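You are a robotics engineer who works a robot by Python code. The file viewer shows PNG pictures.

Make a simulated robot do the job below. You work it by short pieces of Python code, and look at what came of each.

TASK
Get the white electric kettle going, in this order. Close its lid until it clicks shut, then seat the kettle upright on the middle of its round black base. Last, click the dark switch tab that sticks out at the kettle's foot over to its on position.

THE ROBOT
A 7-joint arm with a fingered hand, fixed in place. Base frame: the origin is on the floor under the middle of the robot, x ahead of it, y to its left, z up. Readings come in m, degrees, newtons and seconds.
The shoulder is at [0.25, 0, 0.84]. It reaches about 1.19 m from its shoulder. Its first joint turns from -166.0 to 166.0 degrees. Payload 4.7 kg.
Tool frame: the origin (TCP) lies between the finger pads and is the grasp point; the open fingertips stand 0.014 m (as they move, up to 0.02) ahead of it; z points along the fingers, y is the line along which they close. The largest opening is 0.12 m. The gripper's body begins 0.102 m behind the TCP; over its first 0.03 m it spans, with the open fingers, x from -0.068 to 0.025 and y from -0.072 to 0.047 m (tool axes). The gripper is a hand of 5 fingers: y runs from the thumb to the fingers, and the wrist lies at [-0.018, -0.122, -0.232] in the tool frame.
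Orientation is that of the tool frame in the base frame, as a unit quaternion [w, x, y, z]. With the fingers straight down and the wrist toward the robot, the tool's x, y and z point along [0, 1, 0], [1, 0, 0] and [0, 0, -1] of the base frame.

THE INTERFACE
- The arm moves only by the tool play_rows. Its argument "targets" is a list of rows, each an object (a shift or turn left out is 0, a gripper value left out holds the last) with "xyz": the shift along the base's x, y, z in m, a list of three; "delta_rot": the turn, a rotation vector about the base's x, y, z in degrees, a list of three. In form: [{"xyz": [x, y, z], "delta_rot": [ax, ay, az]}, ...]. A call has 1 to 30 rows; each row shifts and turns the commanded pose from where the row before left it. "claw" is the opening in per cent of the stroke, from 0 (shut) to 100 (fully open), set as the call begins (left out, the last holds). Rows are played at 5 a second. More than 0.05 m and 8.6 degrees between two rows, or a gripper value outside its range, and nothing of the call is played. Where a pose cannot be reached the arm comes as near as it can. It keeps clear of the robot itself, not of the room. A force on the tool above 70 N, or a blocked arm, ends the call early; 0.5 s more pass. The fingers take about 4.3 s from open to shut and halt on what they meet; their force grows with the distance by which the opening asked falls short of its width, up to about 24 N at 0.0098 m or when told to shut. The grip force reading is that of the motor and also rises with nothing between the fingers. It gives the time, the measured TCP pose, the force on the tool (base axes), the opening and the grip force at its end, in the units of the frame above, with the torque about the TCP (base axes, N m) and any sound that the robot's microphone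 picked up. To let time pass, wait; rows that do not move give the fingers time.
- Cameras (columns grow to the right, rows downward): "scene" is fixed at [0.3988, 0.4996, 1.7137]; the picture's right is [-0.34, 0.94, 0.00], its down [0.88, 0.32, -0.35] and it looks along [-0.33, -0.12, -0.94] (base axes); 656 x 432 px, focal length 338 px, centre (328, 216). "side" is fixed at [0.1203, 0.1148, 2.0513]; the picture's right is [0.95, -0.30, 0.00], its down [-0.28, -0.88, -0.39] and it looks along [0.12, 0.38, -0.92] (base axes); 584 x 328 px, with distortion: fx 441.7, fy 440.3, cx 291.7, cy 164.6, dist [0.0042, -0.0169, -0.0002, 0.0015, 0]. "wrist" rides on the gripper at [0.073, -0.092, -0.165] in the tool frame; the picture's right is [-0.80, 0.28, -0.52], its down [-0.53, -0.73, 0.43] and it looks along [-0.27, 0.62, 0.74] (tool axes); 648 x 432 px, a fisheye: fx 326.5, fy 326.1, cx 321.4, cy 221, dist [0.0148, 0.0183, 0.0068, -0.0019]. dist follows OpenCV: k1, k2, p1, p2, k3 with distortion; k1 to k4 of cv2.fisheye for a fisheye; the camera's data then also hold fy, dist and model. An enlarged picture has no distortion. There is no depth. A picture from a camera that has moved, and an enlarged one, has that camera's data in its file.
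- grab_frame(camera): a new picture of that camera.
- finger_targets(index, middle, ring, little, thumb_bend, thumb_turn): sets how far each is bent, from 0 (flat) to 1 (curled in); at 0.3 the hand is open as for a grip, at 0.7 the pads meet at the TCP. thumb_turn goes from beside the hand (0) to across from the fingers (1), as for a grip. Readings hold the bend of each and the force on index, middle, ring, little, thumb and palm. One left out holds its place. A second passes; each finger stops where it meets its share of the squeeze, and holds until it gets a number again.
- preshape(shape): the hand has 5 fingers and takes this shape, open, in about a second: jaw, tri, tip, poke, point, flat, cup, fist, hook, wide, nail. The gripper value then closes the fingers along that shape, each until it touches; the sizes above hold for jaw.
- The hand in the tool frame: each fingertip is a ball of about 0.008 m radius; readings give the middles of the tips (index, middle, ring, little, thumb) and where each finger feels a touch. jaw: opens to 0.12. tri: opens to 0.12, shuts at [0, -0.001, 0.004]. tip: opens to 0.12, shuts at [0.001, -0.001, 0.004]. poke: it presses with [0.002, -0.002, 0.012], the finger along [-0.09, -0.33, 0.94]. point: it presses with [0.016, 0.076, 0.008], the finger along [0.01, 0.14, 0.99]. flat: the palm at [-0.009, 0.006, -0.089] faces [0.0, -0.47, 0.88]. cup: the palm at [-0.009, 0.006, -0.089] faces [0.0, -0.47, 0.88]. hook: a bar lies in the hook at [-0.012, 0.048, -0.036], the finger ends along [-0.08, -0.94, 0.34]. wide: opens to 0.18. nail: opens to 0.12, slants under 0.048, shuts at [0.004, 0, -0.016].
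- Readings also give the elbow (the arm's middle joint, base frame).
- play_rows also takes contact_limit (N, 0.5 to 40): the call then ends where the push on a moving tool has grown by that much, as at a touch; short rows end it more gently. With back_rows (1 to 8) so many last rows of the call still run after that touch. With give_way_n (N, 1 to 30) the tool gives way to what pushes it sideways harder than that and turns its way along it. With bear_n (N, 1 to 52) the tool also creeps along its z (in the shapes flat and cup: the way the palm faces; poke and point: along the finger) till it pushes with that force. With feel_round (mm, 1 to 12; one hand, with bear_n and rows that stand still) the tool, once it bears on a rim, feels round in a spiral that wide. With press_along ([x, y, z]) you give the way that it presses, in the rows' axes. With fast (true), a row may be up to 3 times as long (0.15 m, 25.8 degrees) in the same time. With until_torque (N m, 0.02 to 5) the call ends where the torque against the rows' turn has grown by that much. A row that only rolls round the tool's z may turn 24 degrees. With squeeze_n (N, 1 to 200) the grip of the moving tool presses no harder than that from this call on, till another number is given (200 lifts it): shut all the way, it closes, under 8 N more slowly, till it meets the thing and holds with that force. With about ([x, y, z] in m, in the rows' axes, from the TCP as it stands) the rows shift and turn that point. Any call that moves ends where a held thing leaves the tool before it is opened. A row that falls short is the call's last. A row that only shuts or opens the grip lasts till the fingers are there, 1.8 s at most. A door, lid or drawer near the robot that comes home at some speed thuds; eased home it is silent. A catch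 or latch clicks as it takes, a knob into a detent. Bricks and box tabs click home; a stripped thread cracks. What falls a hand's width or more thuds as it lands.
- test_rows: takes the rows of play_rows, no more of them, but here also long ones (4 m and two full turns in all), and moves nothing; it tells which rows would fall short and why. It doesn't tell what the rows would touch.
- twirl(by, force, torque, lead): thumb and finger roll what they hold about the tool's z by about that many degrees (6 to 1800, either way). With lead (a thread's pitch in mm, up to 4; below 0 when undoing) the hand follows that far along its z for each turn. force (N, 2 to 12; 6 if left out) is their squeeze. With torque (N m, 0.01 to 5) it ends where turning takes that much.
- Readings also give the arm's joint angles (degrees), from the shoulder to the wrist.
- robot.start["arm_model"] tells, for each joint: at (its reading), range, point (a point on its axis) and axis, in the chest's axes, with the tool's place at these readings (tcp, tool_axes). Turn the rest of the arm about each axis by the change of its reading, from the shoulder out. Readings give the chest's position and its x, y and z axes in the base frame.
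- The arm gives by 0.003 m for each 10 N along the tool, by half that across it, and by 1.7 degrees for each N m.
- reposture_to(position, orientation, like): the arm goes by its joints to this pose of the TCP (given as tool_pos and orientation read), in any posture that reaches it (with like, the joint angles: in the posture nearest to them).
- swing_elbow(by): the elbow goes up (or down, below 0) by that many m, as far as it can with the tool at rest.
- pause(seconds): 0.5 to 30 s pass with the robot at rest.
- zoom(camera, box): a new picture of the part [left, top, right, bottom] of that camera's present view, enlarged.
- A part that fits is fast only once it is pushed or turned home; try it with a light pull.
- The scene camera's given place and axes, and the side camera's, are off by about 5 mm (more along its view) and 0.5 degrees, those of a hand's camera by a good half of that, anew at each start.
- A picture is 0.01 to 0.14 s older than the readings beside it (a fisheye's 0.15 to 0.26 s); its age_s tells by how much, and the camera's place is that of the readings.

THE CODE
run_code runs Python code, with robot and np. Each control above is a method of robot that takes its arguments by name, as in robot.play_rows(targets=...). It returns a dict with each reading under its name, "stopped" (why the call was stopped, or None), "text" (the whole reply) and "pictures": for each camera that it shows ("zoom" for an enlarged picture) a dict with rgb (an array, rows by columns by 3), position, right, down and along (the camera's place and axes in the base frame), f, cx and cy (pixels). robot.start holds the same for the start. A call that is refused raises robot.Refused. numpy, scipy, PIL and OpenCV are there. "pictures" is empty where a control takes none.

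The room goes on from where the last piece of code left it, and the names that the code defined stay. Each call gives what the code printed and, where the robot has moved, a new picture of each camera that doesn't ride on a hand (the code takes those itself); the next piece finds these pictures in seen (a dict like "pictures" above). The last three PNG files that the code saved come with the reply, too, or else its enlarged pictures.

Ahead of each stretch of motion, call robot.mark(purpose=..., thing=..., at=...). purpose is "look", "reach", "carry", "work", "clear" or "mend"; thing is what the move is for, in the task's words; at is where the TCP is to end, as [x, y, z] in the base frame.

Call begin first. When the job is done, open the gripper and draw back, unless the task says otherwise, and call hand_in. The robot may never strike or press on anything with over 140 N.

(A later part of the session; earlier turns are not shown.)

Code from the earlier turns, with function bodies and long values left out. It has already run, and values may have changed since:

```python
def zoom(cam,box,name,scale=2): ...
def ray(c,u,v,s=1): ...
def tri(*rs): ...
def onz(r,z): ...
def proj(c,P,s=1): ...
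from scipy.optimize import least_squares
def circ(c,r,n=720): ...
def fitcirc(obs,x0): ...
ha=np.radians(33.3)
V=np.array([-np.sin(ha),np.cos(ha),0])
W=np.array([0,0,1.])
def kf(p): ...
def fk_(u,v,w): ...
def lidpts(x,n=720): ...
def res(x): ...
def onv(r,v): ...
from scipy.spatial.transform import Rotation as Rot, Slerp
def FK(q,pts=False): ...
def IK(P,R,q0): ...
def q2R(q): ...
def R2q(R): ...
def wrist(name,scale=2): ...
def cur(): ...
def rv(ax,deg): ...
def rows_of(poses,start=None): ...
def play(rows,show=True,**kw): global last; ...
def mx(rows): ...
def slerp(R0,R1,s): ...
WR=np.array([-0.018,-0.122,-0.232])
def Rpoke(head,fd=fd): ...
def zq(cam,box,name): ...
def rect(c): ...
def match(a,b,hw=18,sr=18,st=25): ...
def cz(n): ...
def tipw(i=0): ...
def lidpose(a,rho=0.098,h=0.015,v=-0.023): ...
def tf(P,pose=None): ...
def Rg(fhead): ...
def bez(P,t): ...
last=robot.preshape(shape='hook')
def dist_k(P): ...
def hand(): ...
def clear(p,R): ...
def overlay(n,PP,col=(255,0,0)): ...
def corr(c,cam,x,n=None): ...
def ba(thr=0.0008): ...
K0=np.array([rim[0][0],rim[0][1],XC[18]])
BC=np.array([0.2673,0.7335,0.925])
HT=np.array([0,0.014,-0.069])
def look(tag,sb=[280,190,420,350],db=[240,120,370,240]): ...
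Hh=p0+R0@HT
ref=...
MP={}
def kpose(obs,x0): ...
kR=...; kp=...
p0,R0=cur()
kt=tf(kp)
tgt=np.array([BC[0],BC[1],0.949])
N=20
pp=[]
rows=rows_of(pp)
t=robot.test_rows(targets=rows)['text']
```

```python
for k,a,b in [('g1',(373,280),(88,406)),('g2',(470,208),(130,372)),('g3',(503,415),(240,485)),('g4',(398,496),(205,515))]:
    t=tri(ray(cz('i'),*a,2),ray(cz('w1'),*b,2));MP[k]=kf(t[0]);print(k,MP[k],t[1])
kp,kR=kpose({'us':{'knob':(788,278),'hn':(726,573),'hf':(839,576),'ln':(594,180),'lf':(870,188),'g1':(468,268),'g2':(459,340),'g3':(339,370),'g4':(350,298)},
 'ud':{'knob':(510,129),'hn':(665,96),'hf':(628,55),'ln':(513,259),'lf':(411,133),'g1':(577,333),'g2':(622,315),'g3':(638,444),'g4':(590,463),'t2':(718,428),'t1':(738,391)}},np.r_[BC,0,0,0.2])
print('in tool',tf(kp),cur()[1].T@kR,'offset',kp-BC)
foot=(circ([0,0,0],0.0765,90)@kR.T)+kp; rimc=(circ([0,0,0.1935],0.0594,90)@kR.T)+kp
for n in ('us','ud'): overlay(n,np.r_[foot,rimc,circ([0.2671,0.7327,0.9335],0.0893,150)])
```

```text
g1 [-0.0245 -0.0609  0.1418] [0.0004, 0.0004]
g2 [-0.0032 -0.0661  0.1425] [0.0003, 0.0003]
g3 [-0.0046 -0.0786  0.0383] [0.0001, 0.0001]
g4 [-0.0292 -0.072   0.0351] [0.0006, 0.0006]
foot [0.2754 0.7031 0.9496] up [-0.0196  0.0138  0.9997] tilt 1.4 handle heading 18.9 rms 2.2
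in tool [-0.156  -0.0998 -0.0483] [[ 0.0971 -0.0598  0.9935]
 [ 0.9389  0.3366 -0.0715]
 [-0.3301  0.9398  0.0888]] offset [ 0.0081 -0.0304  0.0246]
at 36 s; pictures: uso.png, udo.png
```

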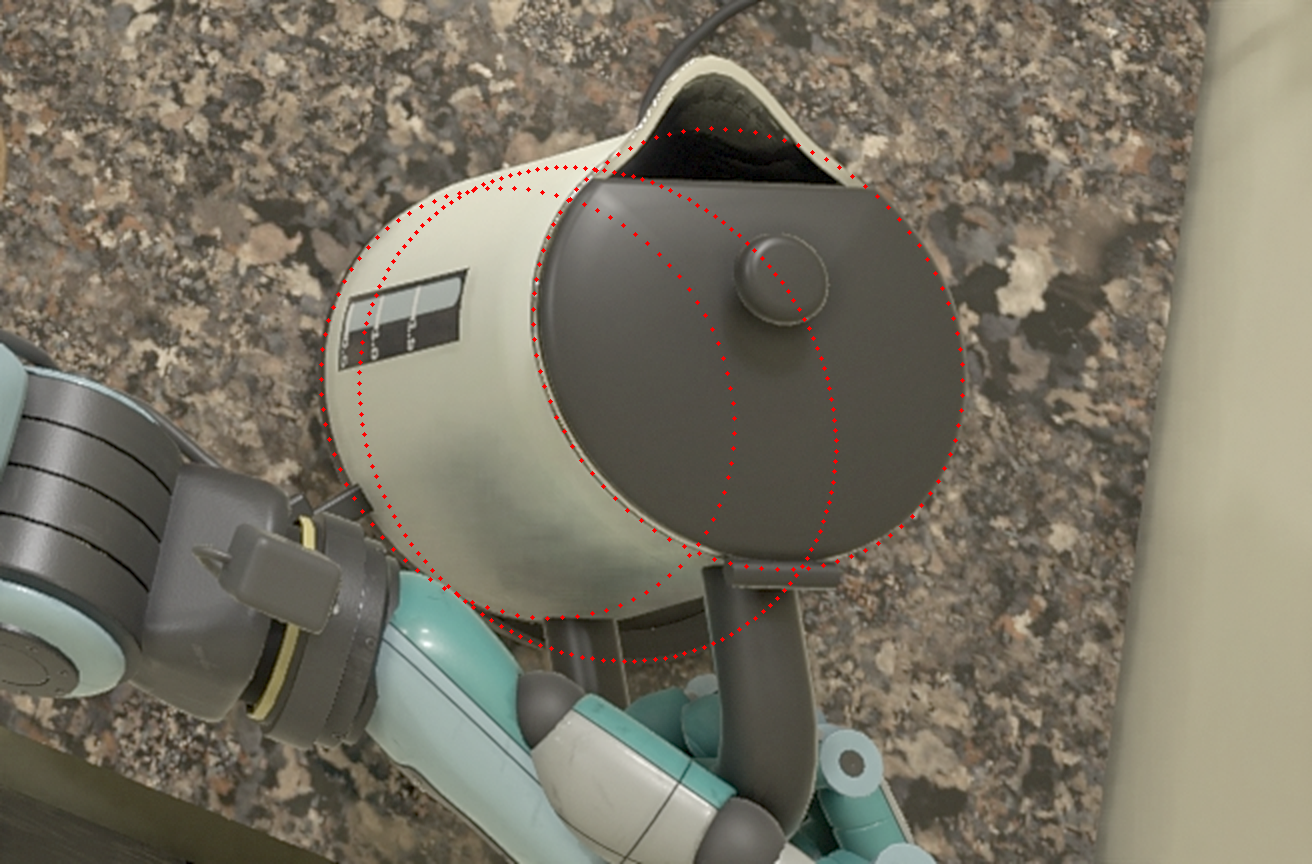

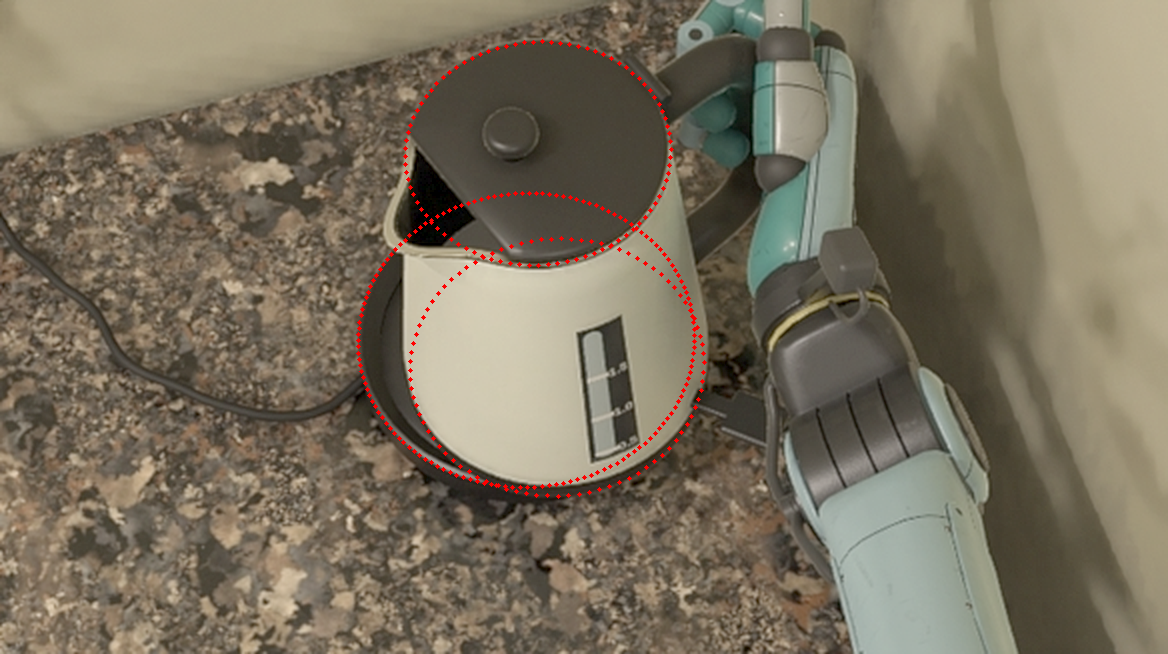

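```python
p0,R0=cur();kt=tf(kp);ax=np.cross(kR[:,2],W)
tgt=np.array([BC[0],BC[1],0.939]);pp=[]
for i in range(1,7):
    s=(1-np.cos(np.pi*i/6))/2
    R=rv(ax,1.2*s)@R0; pp.append((kp+(tgt-kp)*s-R@kt,R))
rows=rows_of(pp);t=robot.test_rows(targets=rows+[{'xyz':[0,0,-0.025]}])['text'];print(t)
if t.startswith('every row'):
    robot.mark(purpose="carry",thing="kettle",at=list(map(float,pp[-1][0]-W*0.016)))
    play(rows+[{'xyz':[0,0,0]}]*2)
    look('v',[380,250,540,400],[225,45,345,165])
    pr=np.array(last['tool_pos'])+cur()[1]@kt;Rr=cur()[1]@R0.T@kR
    print(pr,{n:{k:tuple(np.round(proj(cz(n),pr+Rr@v,2)[0]).astype(int).tolist()) for k,v in MP.items()} for n in ('vs','vd')})
```

```text
every row is in reach
fingertips at the last pose, as now bent (base frame): [[0.362, 0.779, 1.068], [0.362, 0.773, 1.048], [0.367, 0.764, 1.027], [0.365, 0.784, 1.006], [0.413, 0.825, 1.116]]
t: 38.2
tool_pos: [0.3311, 0.8282, 1.0876]
orientation: [0.673, -0.317, -0.597, -0.298]
wrist_force: [0.8, -1.1, -13.1]
mean force: [-0.31, 0.11, -13.62]
wrist_torque: [1.33, -0.74, 0.01]
grip_width: 0.004
finger_force: 24.4
shape: hook
bend: [0.95, 0.99, 1.0, 0.86, 0.75, 0.12]
finger forces: [24.4, 14.0, 11.4, 21.6, 17.8, 2.2]
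fingertips: [[0.0073, -0.0087, -0.0583], [-0.012, -0.0091, -0.0654], [-0.0315, -0.0101, -0.076], [-0.0525, 0.0023, -0.0607], [0.0597, 0.0573, -0.0498]]
touch: [[0.0101, -0.006, -0.0615], [-0.0108, -0.006, -0.0688], [-0.0351, 0.0179, -0.0733], [-0.058, 0.0216, -0.0838], [0.0273, -0.001, -0.0787]]
joint angles: [-77.6, 1.8, 36.6, 82.8, 155.8, 35.1, -63.2]
elbow: [0.2927, 0.1854, 1.2462]
joints allow a turn about the tool's z of: [20.0, -170.0]
chest position: [0.2505, 0.0003, 0.8397]
chest axes: [[1.0, 0.0, -0.0002], [0.0, 1.0, -0.0006], [0.0002, 0.0006, 1.0]]
[0.266  0.7319 0.9355] {'vs': {'knob': (866, 297), 'hn': (809, 585), 'hf': (912, 586), 'ln': (670, 200), 'lf': (951, 210), 'sp': (782, 83), 't4': (314, 537), 't3': (350, 601), 't2': (377, 497), 't1': (415, 557), 'g1': (545, 285), 'g2': (535, 355), 'g3': (412, 375), 'g4': (423, 306)}, 'vd': {'knob': (481, 155), 'hn': (634, 130), 'hf': (598, 91), 'ln': (482, 283), 'lf': (383, 158), 'sp': (368, 266), 't4': (732, 474), 't3': (751, 436), 't2': (683, 455), 't1': (700, 416), 'g1': (546, 358), 'g2': (590, 341), 'g3': (604, 467), 'g4': (557, 486)}}
at 38 s; pictures: scene, side, vs.png, vd.png, vw.png
```

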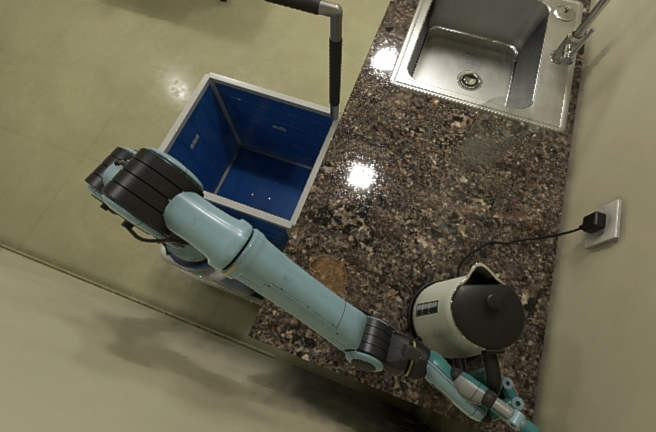

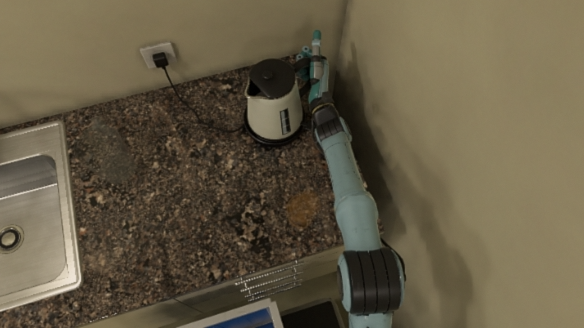

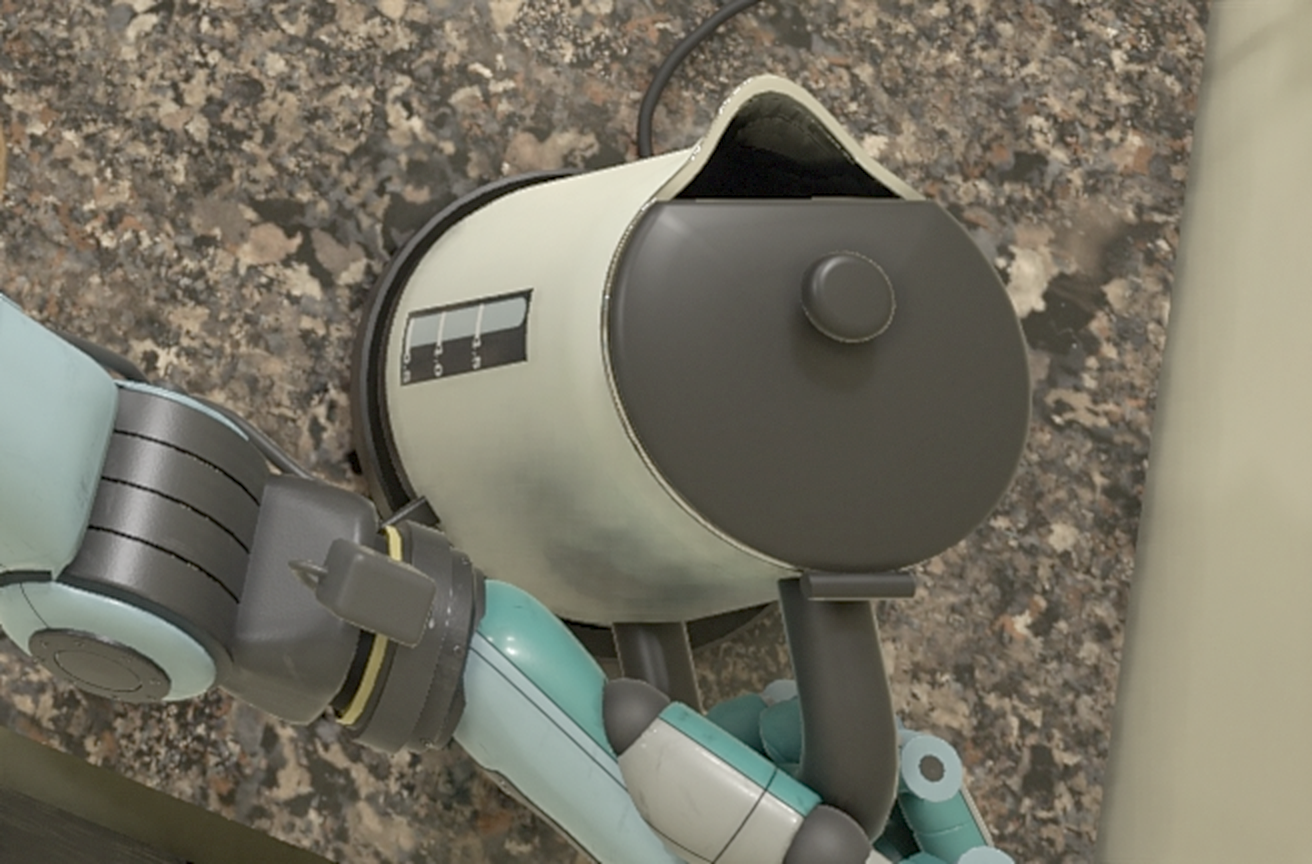

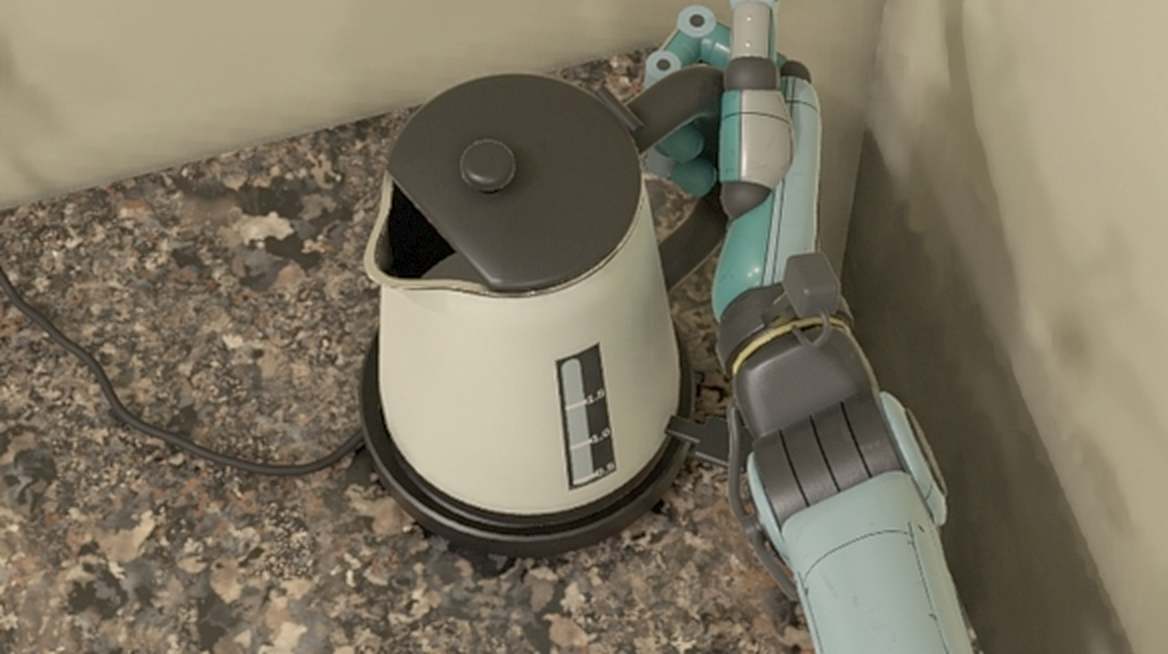

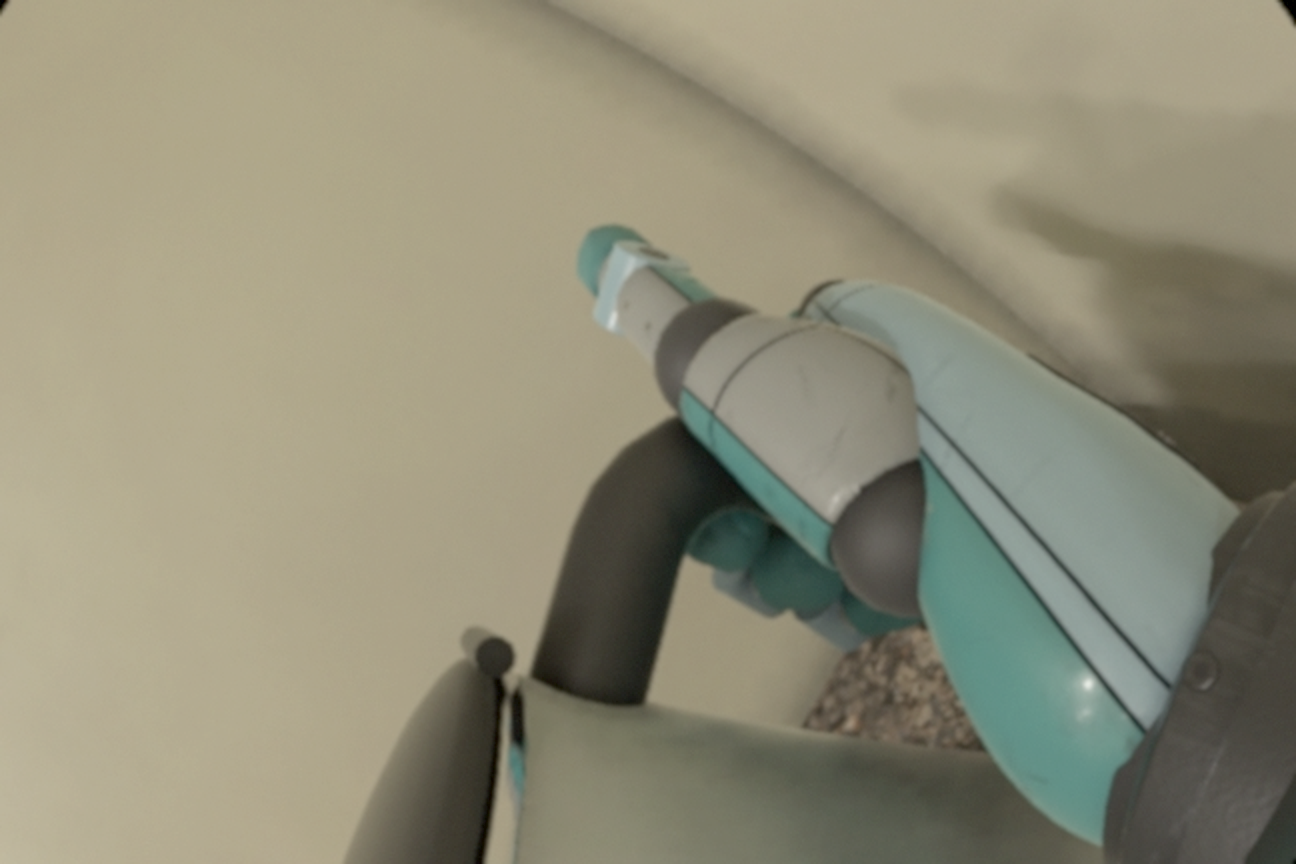

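```python
kp,kR=kpose({'vs':{'knob':(855,296),'hn':(803,586),'hf':(914,584),'ln':(656,200),'lf':(933,202),'g1':(533,289),'g2':(526,360),'g3':(402,385),'g4':(411,313)},
 'vd':{'knob':(487,161),'hn':(638,125),'hf':(600,87),'ln':(492,289),'lf':(388,167),'g1':(556,361),'g2':(599,343),'g3':(616,471),'g4':(570,490),'t2':(694,455),'t1':(713,418)}},np.r_[BC,0,0,0.2])
print('in tool',tf(kp),'offset',kp-BC)
pc=[(610,121),(740,149),(850,229),(920,335),(946,460),(920,600),(830,700),(690,735),(520,684),(410,570),(357,400),(385,250),(470,160)]
# edge-based check of the base circles
for n in ('c','d','w5a'): overlay(n,np.r_[circ([0.2671,0.7327,0.9335],0.0893,100),circ([0.2675,0.7342,0.9258],0.0787,100)])
```

```text
foot [0.2691 0.7271 0.9381] up [-0.0128  0.0068  0.9999] tilt 0.8 handle heading 20.4 rms 2.2
in tool [-0.1531 -0.1005 -0.0538] offset [ 0.0018 -0.0064  0.0131]
at 38 s; pictures: co.png, do.png, w5ao.png
```

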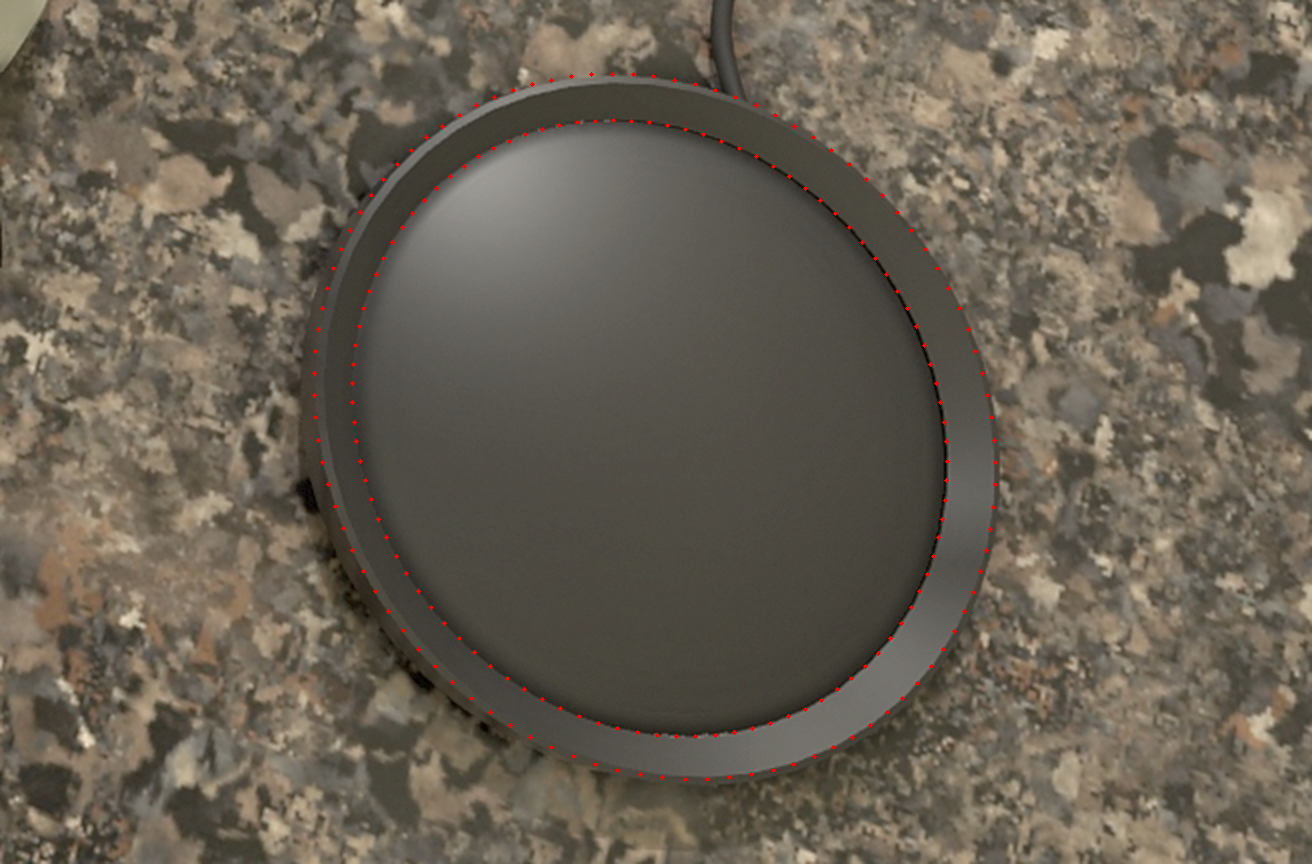

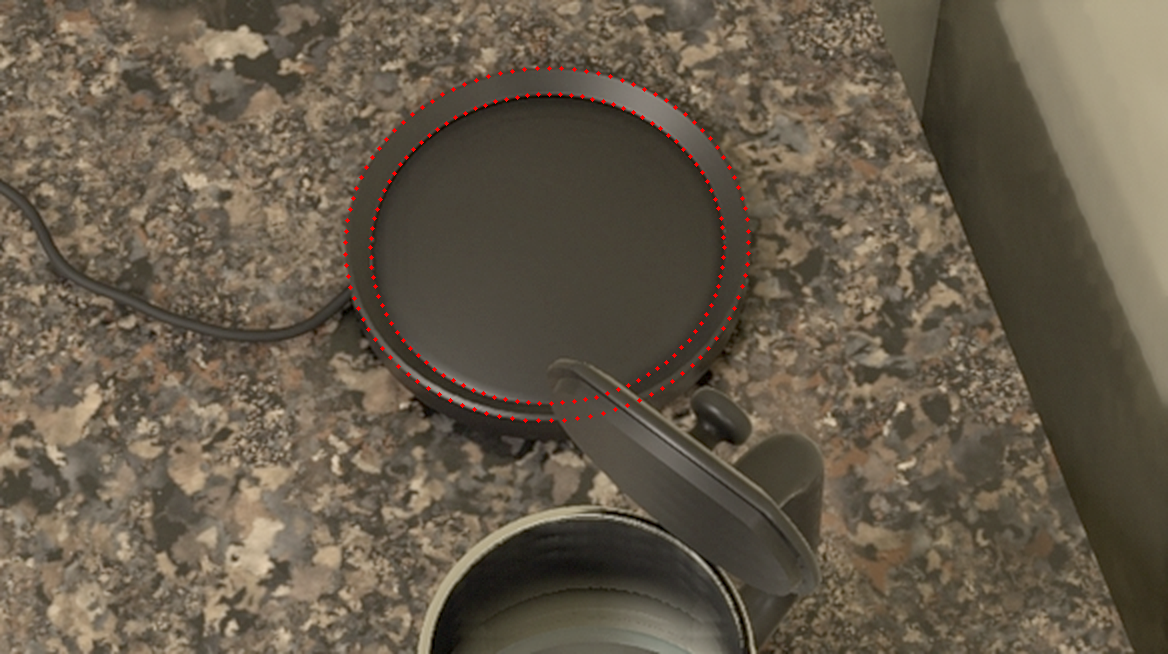

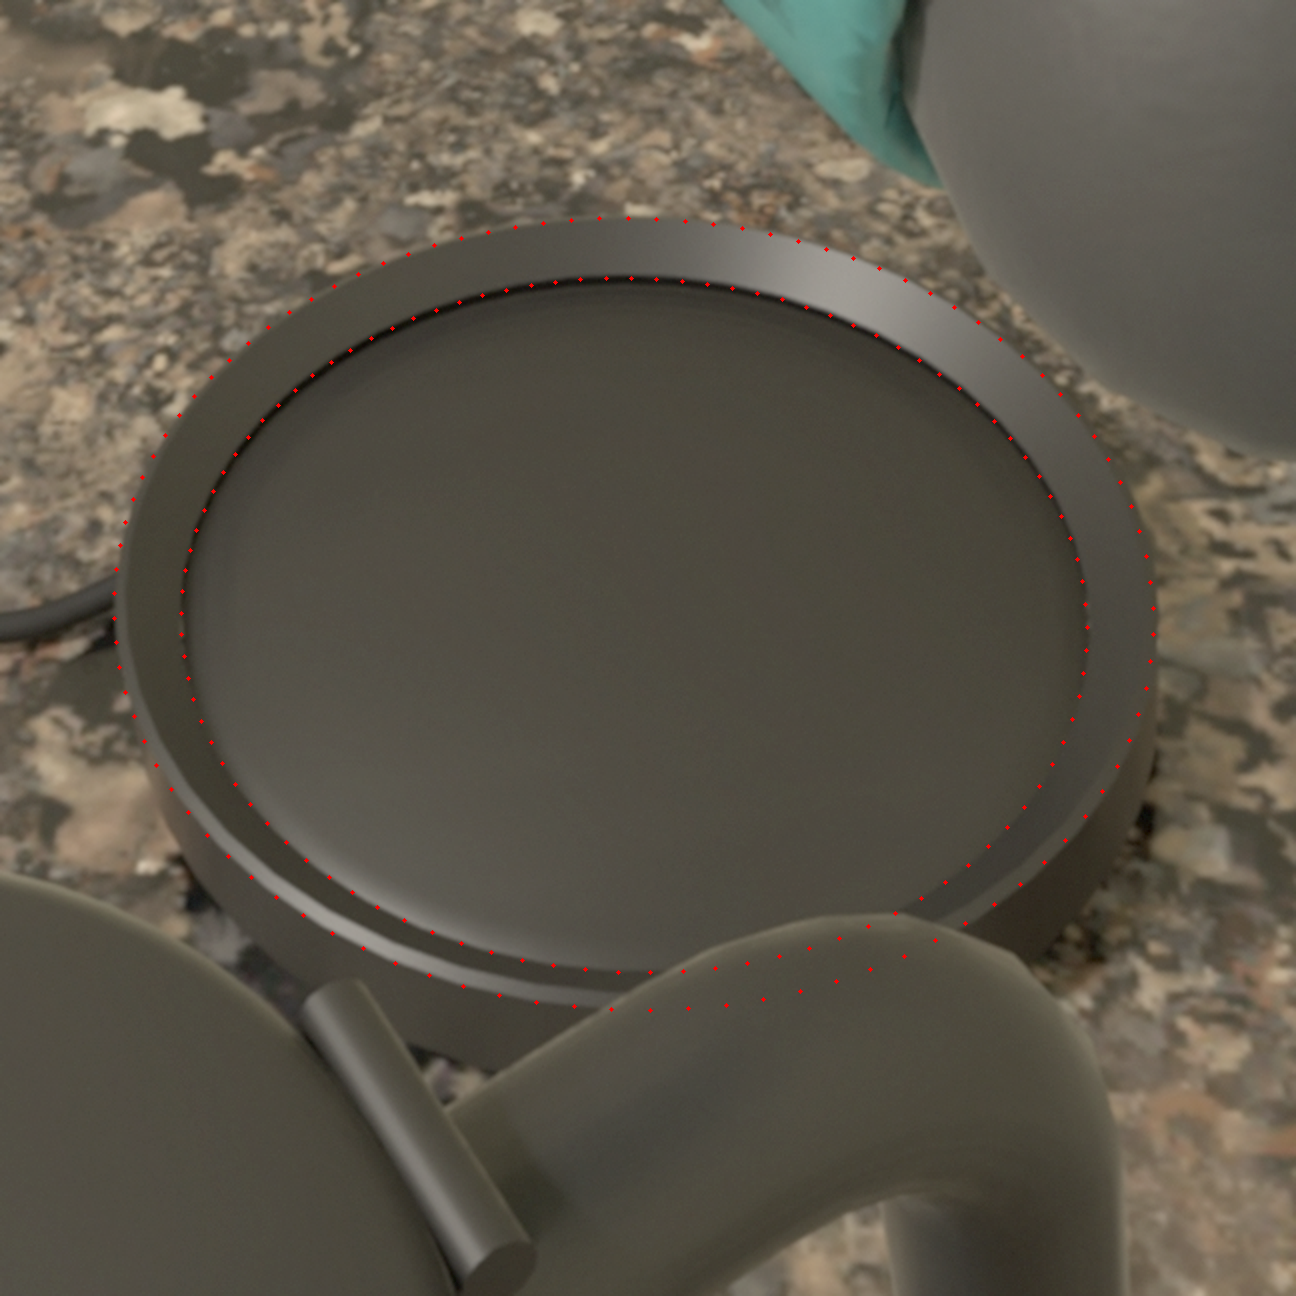

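```python
p0,R0=cur();Hh=p0+R0@HT;V2=kR[:,1];pp=[]
for dz,a,f in [(0.001,0,.6),(0.003,0,1),(0.007,0,1),(0.010,0,1),(0.0125,0,1),(0.0145,.5,1),(0.016,1,1),(0.0175,1.5,1),(0.019,2,1),(0.0205,2.5,1),(0.022,3,1),(0.0235,3,1)]:
    R=rv(V2,-a+1e-6)@R0;pp.append((Hh+np.array([-0.0018*f,0.0066*f,-dz])-R@HT,R))
play(rows_of(pp),contact_limit=13)
look('x',[380,250,540,400],[225,45,345,165])
```

```text
t: 40.7
tool_pos: [0.3293, 0.8356, 1.0768]
orientation: [0.674, -0.319, -0.598, -0.293]
wrist_force: [0.8, -0.6, -6.0]
wrist_torque: [1.07, -0.42, -0.02]
grip_width: 0.0038
finger_force: 24.6
shape: hook
bend: [0.95, 0.99, 1.0, 0.86, 0.75, 0.11]
finger forces: [21.2, 13.3, 11.6, 16.5, 22.8, 1.1]
fingertips: [[0.008, -0.0076, -0.0586], [-0.012, -0.0091, -0.0654], [-0.0315, -0.0101, -0.076], [-0.0534, 0.0019, -0.0618], [0.0598, 0.0577, -0.0517]]
touch: [[0.0102, -0.0055, -0.0633], [-0.0106, -0.0059, -0.0694], [-0.0359, 0.0198, -0.0743], [-0.0582, 0.0213, -0.0843], [0.0277, -0.0009, -0.0795]]
joint angles: [-77.8, 3.8, 35.4, 83.0, 155.9, 35.7, -63.3]
elbow: [0.291, 0.1982, 1.2423]
joints allow a turn about the tool's z of: [20.0, -170.0]
chest position: [0.2504, 0.0002, 0.8397]
chest axes: [[1.0, 0.0001, -0.0001], [-0.0001, 1.0, -0.0003], [0.0001, 0.0003, 1.0]]
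stopped in row 10: the force on the tool changed by as much as was asked; the commanded pose now lies on the row's line, as far along as the tool got
at 41 s; pictures: scene, side, xs.png, xd.png, xw.png
```

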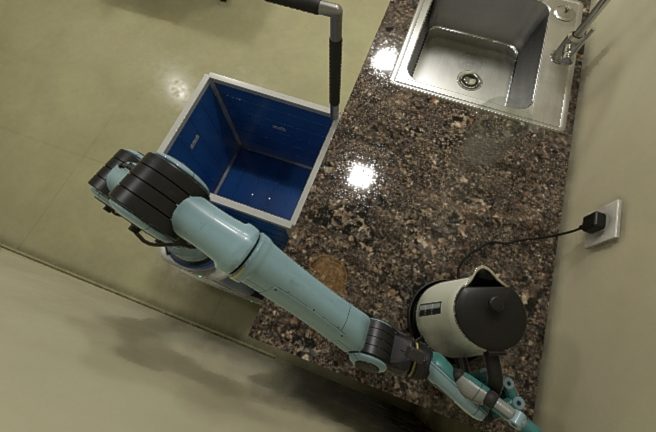

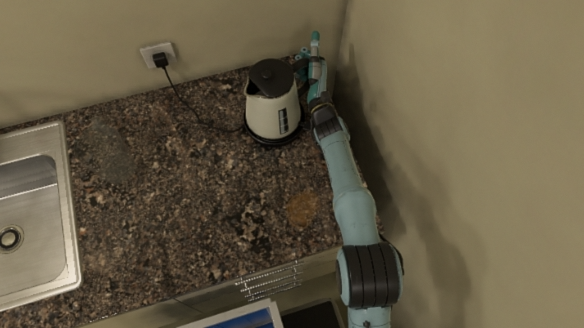

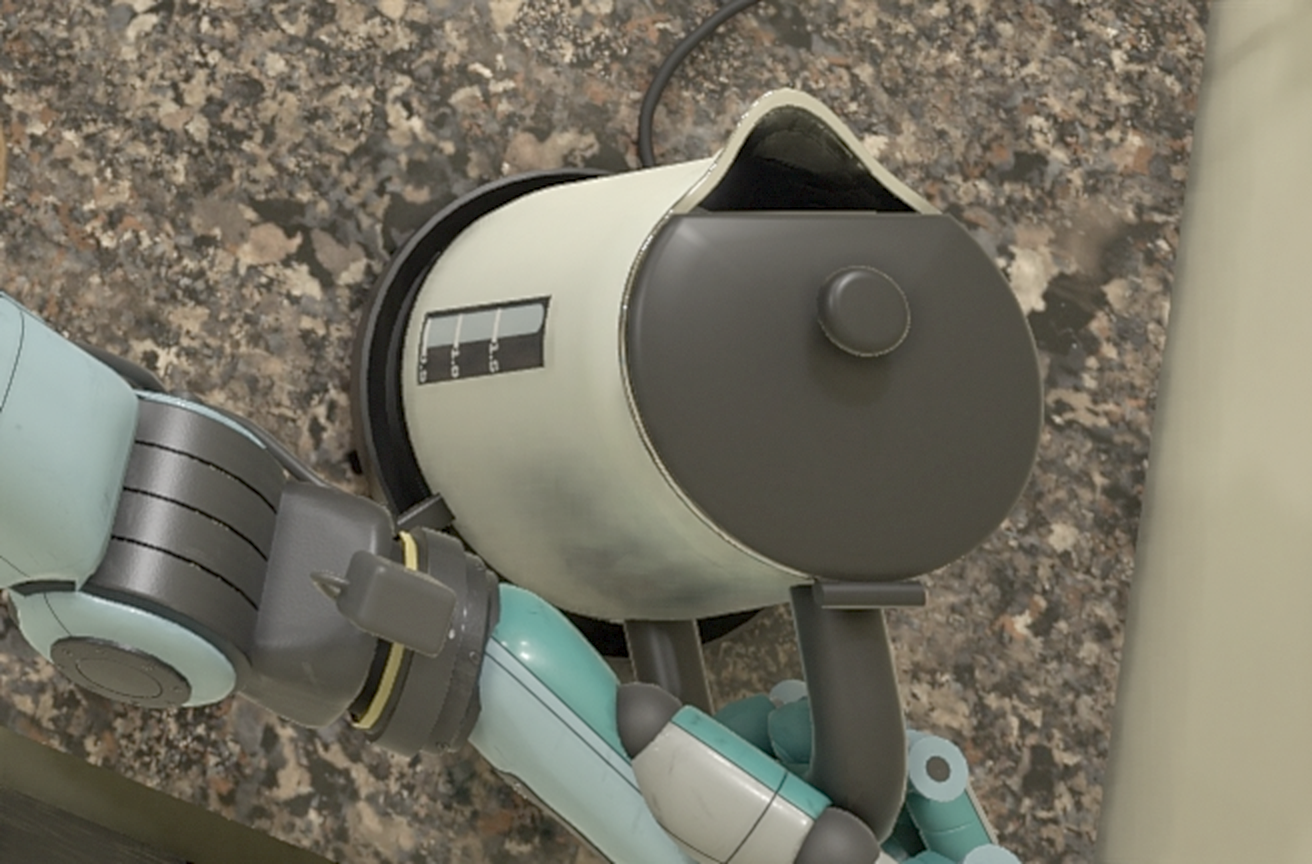

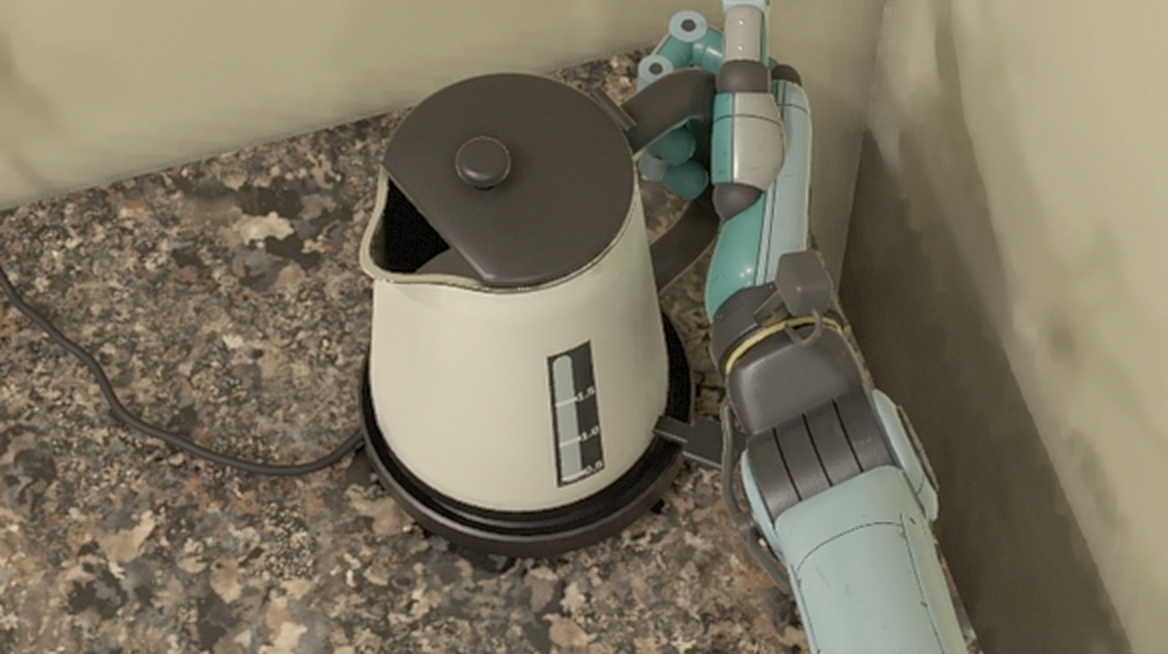

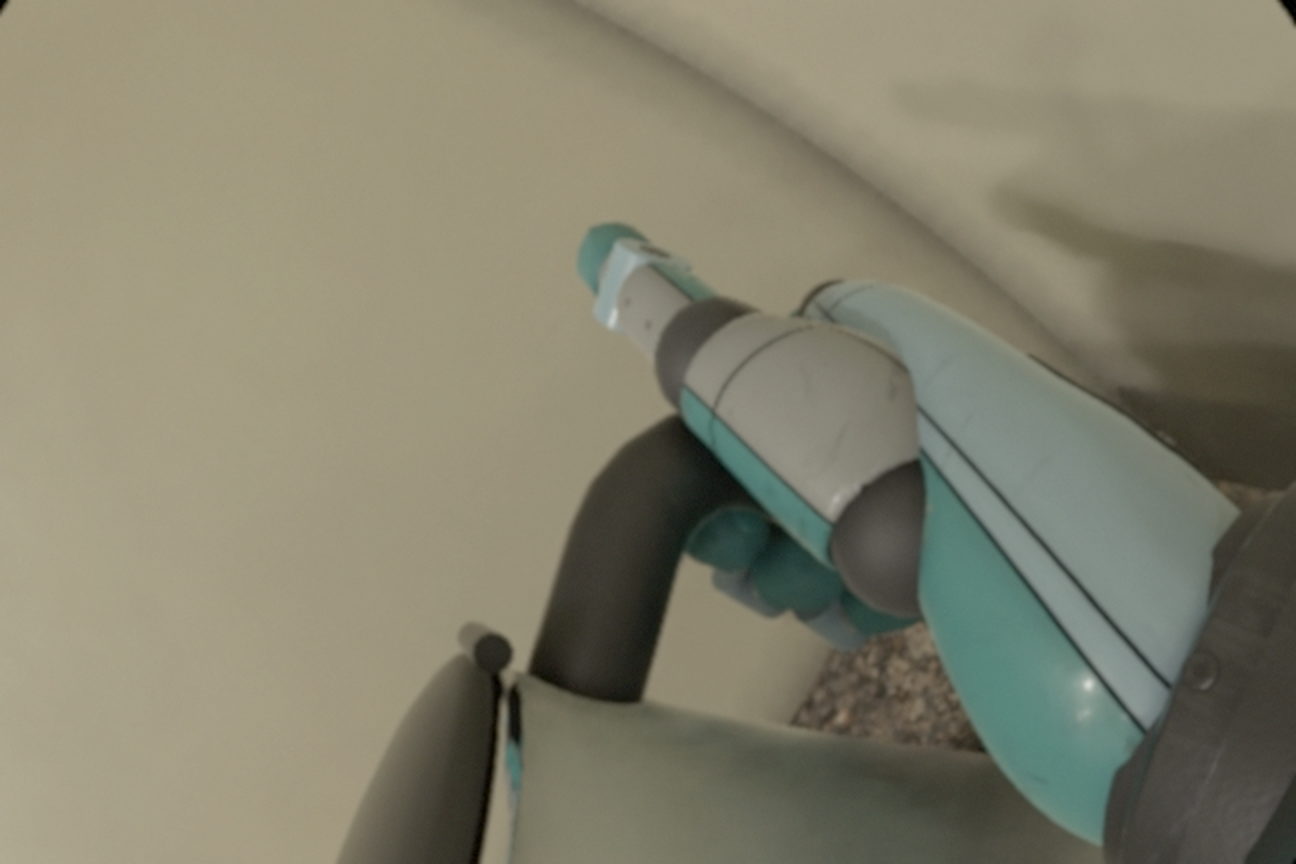

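```python
kp,kR=kpose({'xs':{'knob':(870,310),'hn':(816,595),'hf':(924,593),'ln':(671,212),'lf':(948,215),'g1':(550,296),'g2':(543,365),'g3':(417,384),'g4':(426,313)},
 'xd':{'knob':(483,158),'hn':(631,126),'hf':(593,88),'ln':(485,284),'lf':(383,162),'g1':(547,358),'g2':(590,340),'g3':(605,469),'g4':(558,488),'t2':(683,455),'t1':(702,418)}},np.r_[BC,0,0,0.2])
print('in tool',tf(kp),'offset',kp-BC)
```

```text
foot [0.265  0.7342 0.9286] up [0.0052 0.0121 0.9999] tilt 0.8 handle heading 20.2 rms 2.0
in tool [-0.1531 -0.1015 -0.0513] offset [-0.0023  0.0007  0.0036]
at 41 s; pictures: none, as the robot has not moved
```

```python
robot.mark(purpose="clear",thing="kettle",at=[0.385,0.80,1.15])
play([{'xyz':[0.0005,0,-0.0008],'delta_rot':[0.45,-0.2,0]}]*2+[{'xyz':[0,0,0]}]*8,claw=100)
look('y',[380,250,540,400],[225,45,345,165])
```

```text
t: 43.3
tool_pos: [0.3306, 0.836, 1.0764]
orientation: [0.675, -0.307, -0.6, -0.302]
wrist_force: [4.0, 0.0, 1.2]
mean force: [3.44, -0.62, 2.6]
wrist_torque: [-0.13, -0.02, 0.22]
grip_width: 0.0399
finger_force: 0.0
shape: hook
bend: [0.59, 0.53, 0.57, 0.67, 0.78, 0.13]
finger forces: [0.0, 0.0, 0.0, 0.0, 3.8, 0.0]
fingertips: [[0.0095, 0.0389, -0.02], [-0.0116, 0.0436, -0.013], [-0.0338, 0.0373, -0.0178], [-0.0554, 0.0253, -0.0362], [0.0585, 0.0581, -0.0482]]
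touch: [-, -, -, -, [0.0289, -0.0014, -0.077]]
joint angles: [-77.6, 4.0, 36.1, 82.7, 156.3, 37.6, -64.7]
elbow: [0.2952, 0.2016, 1.2447]
joints allow a turn about the tool's z of: [20.0, -170.0]
chest position: [0.2504, 0.0, 0.8397]
chest axes: [[1.0, 0.0, -0.0002], [0.0, 1.0, -0.0001], [0.0002, 0.0001, 1.0]]
at 43 s; pictures: scene, side, ys.png, yd.png, yw.png
```

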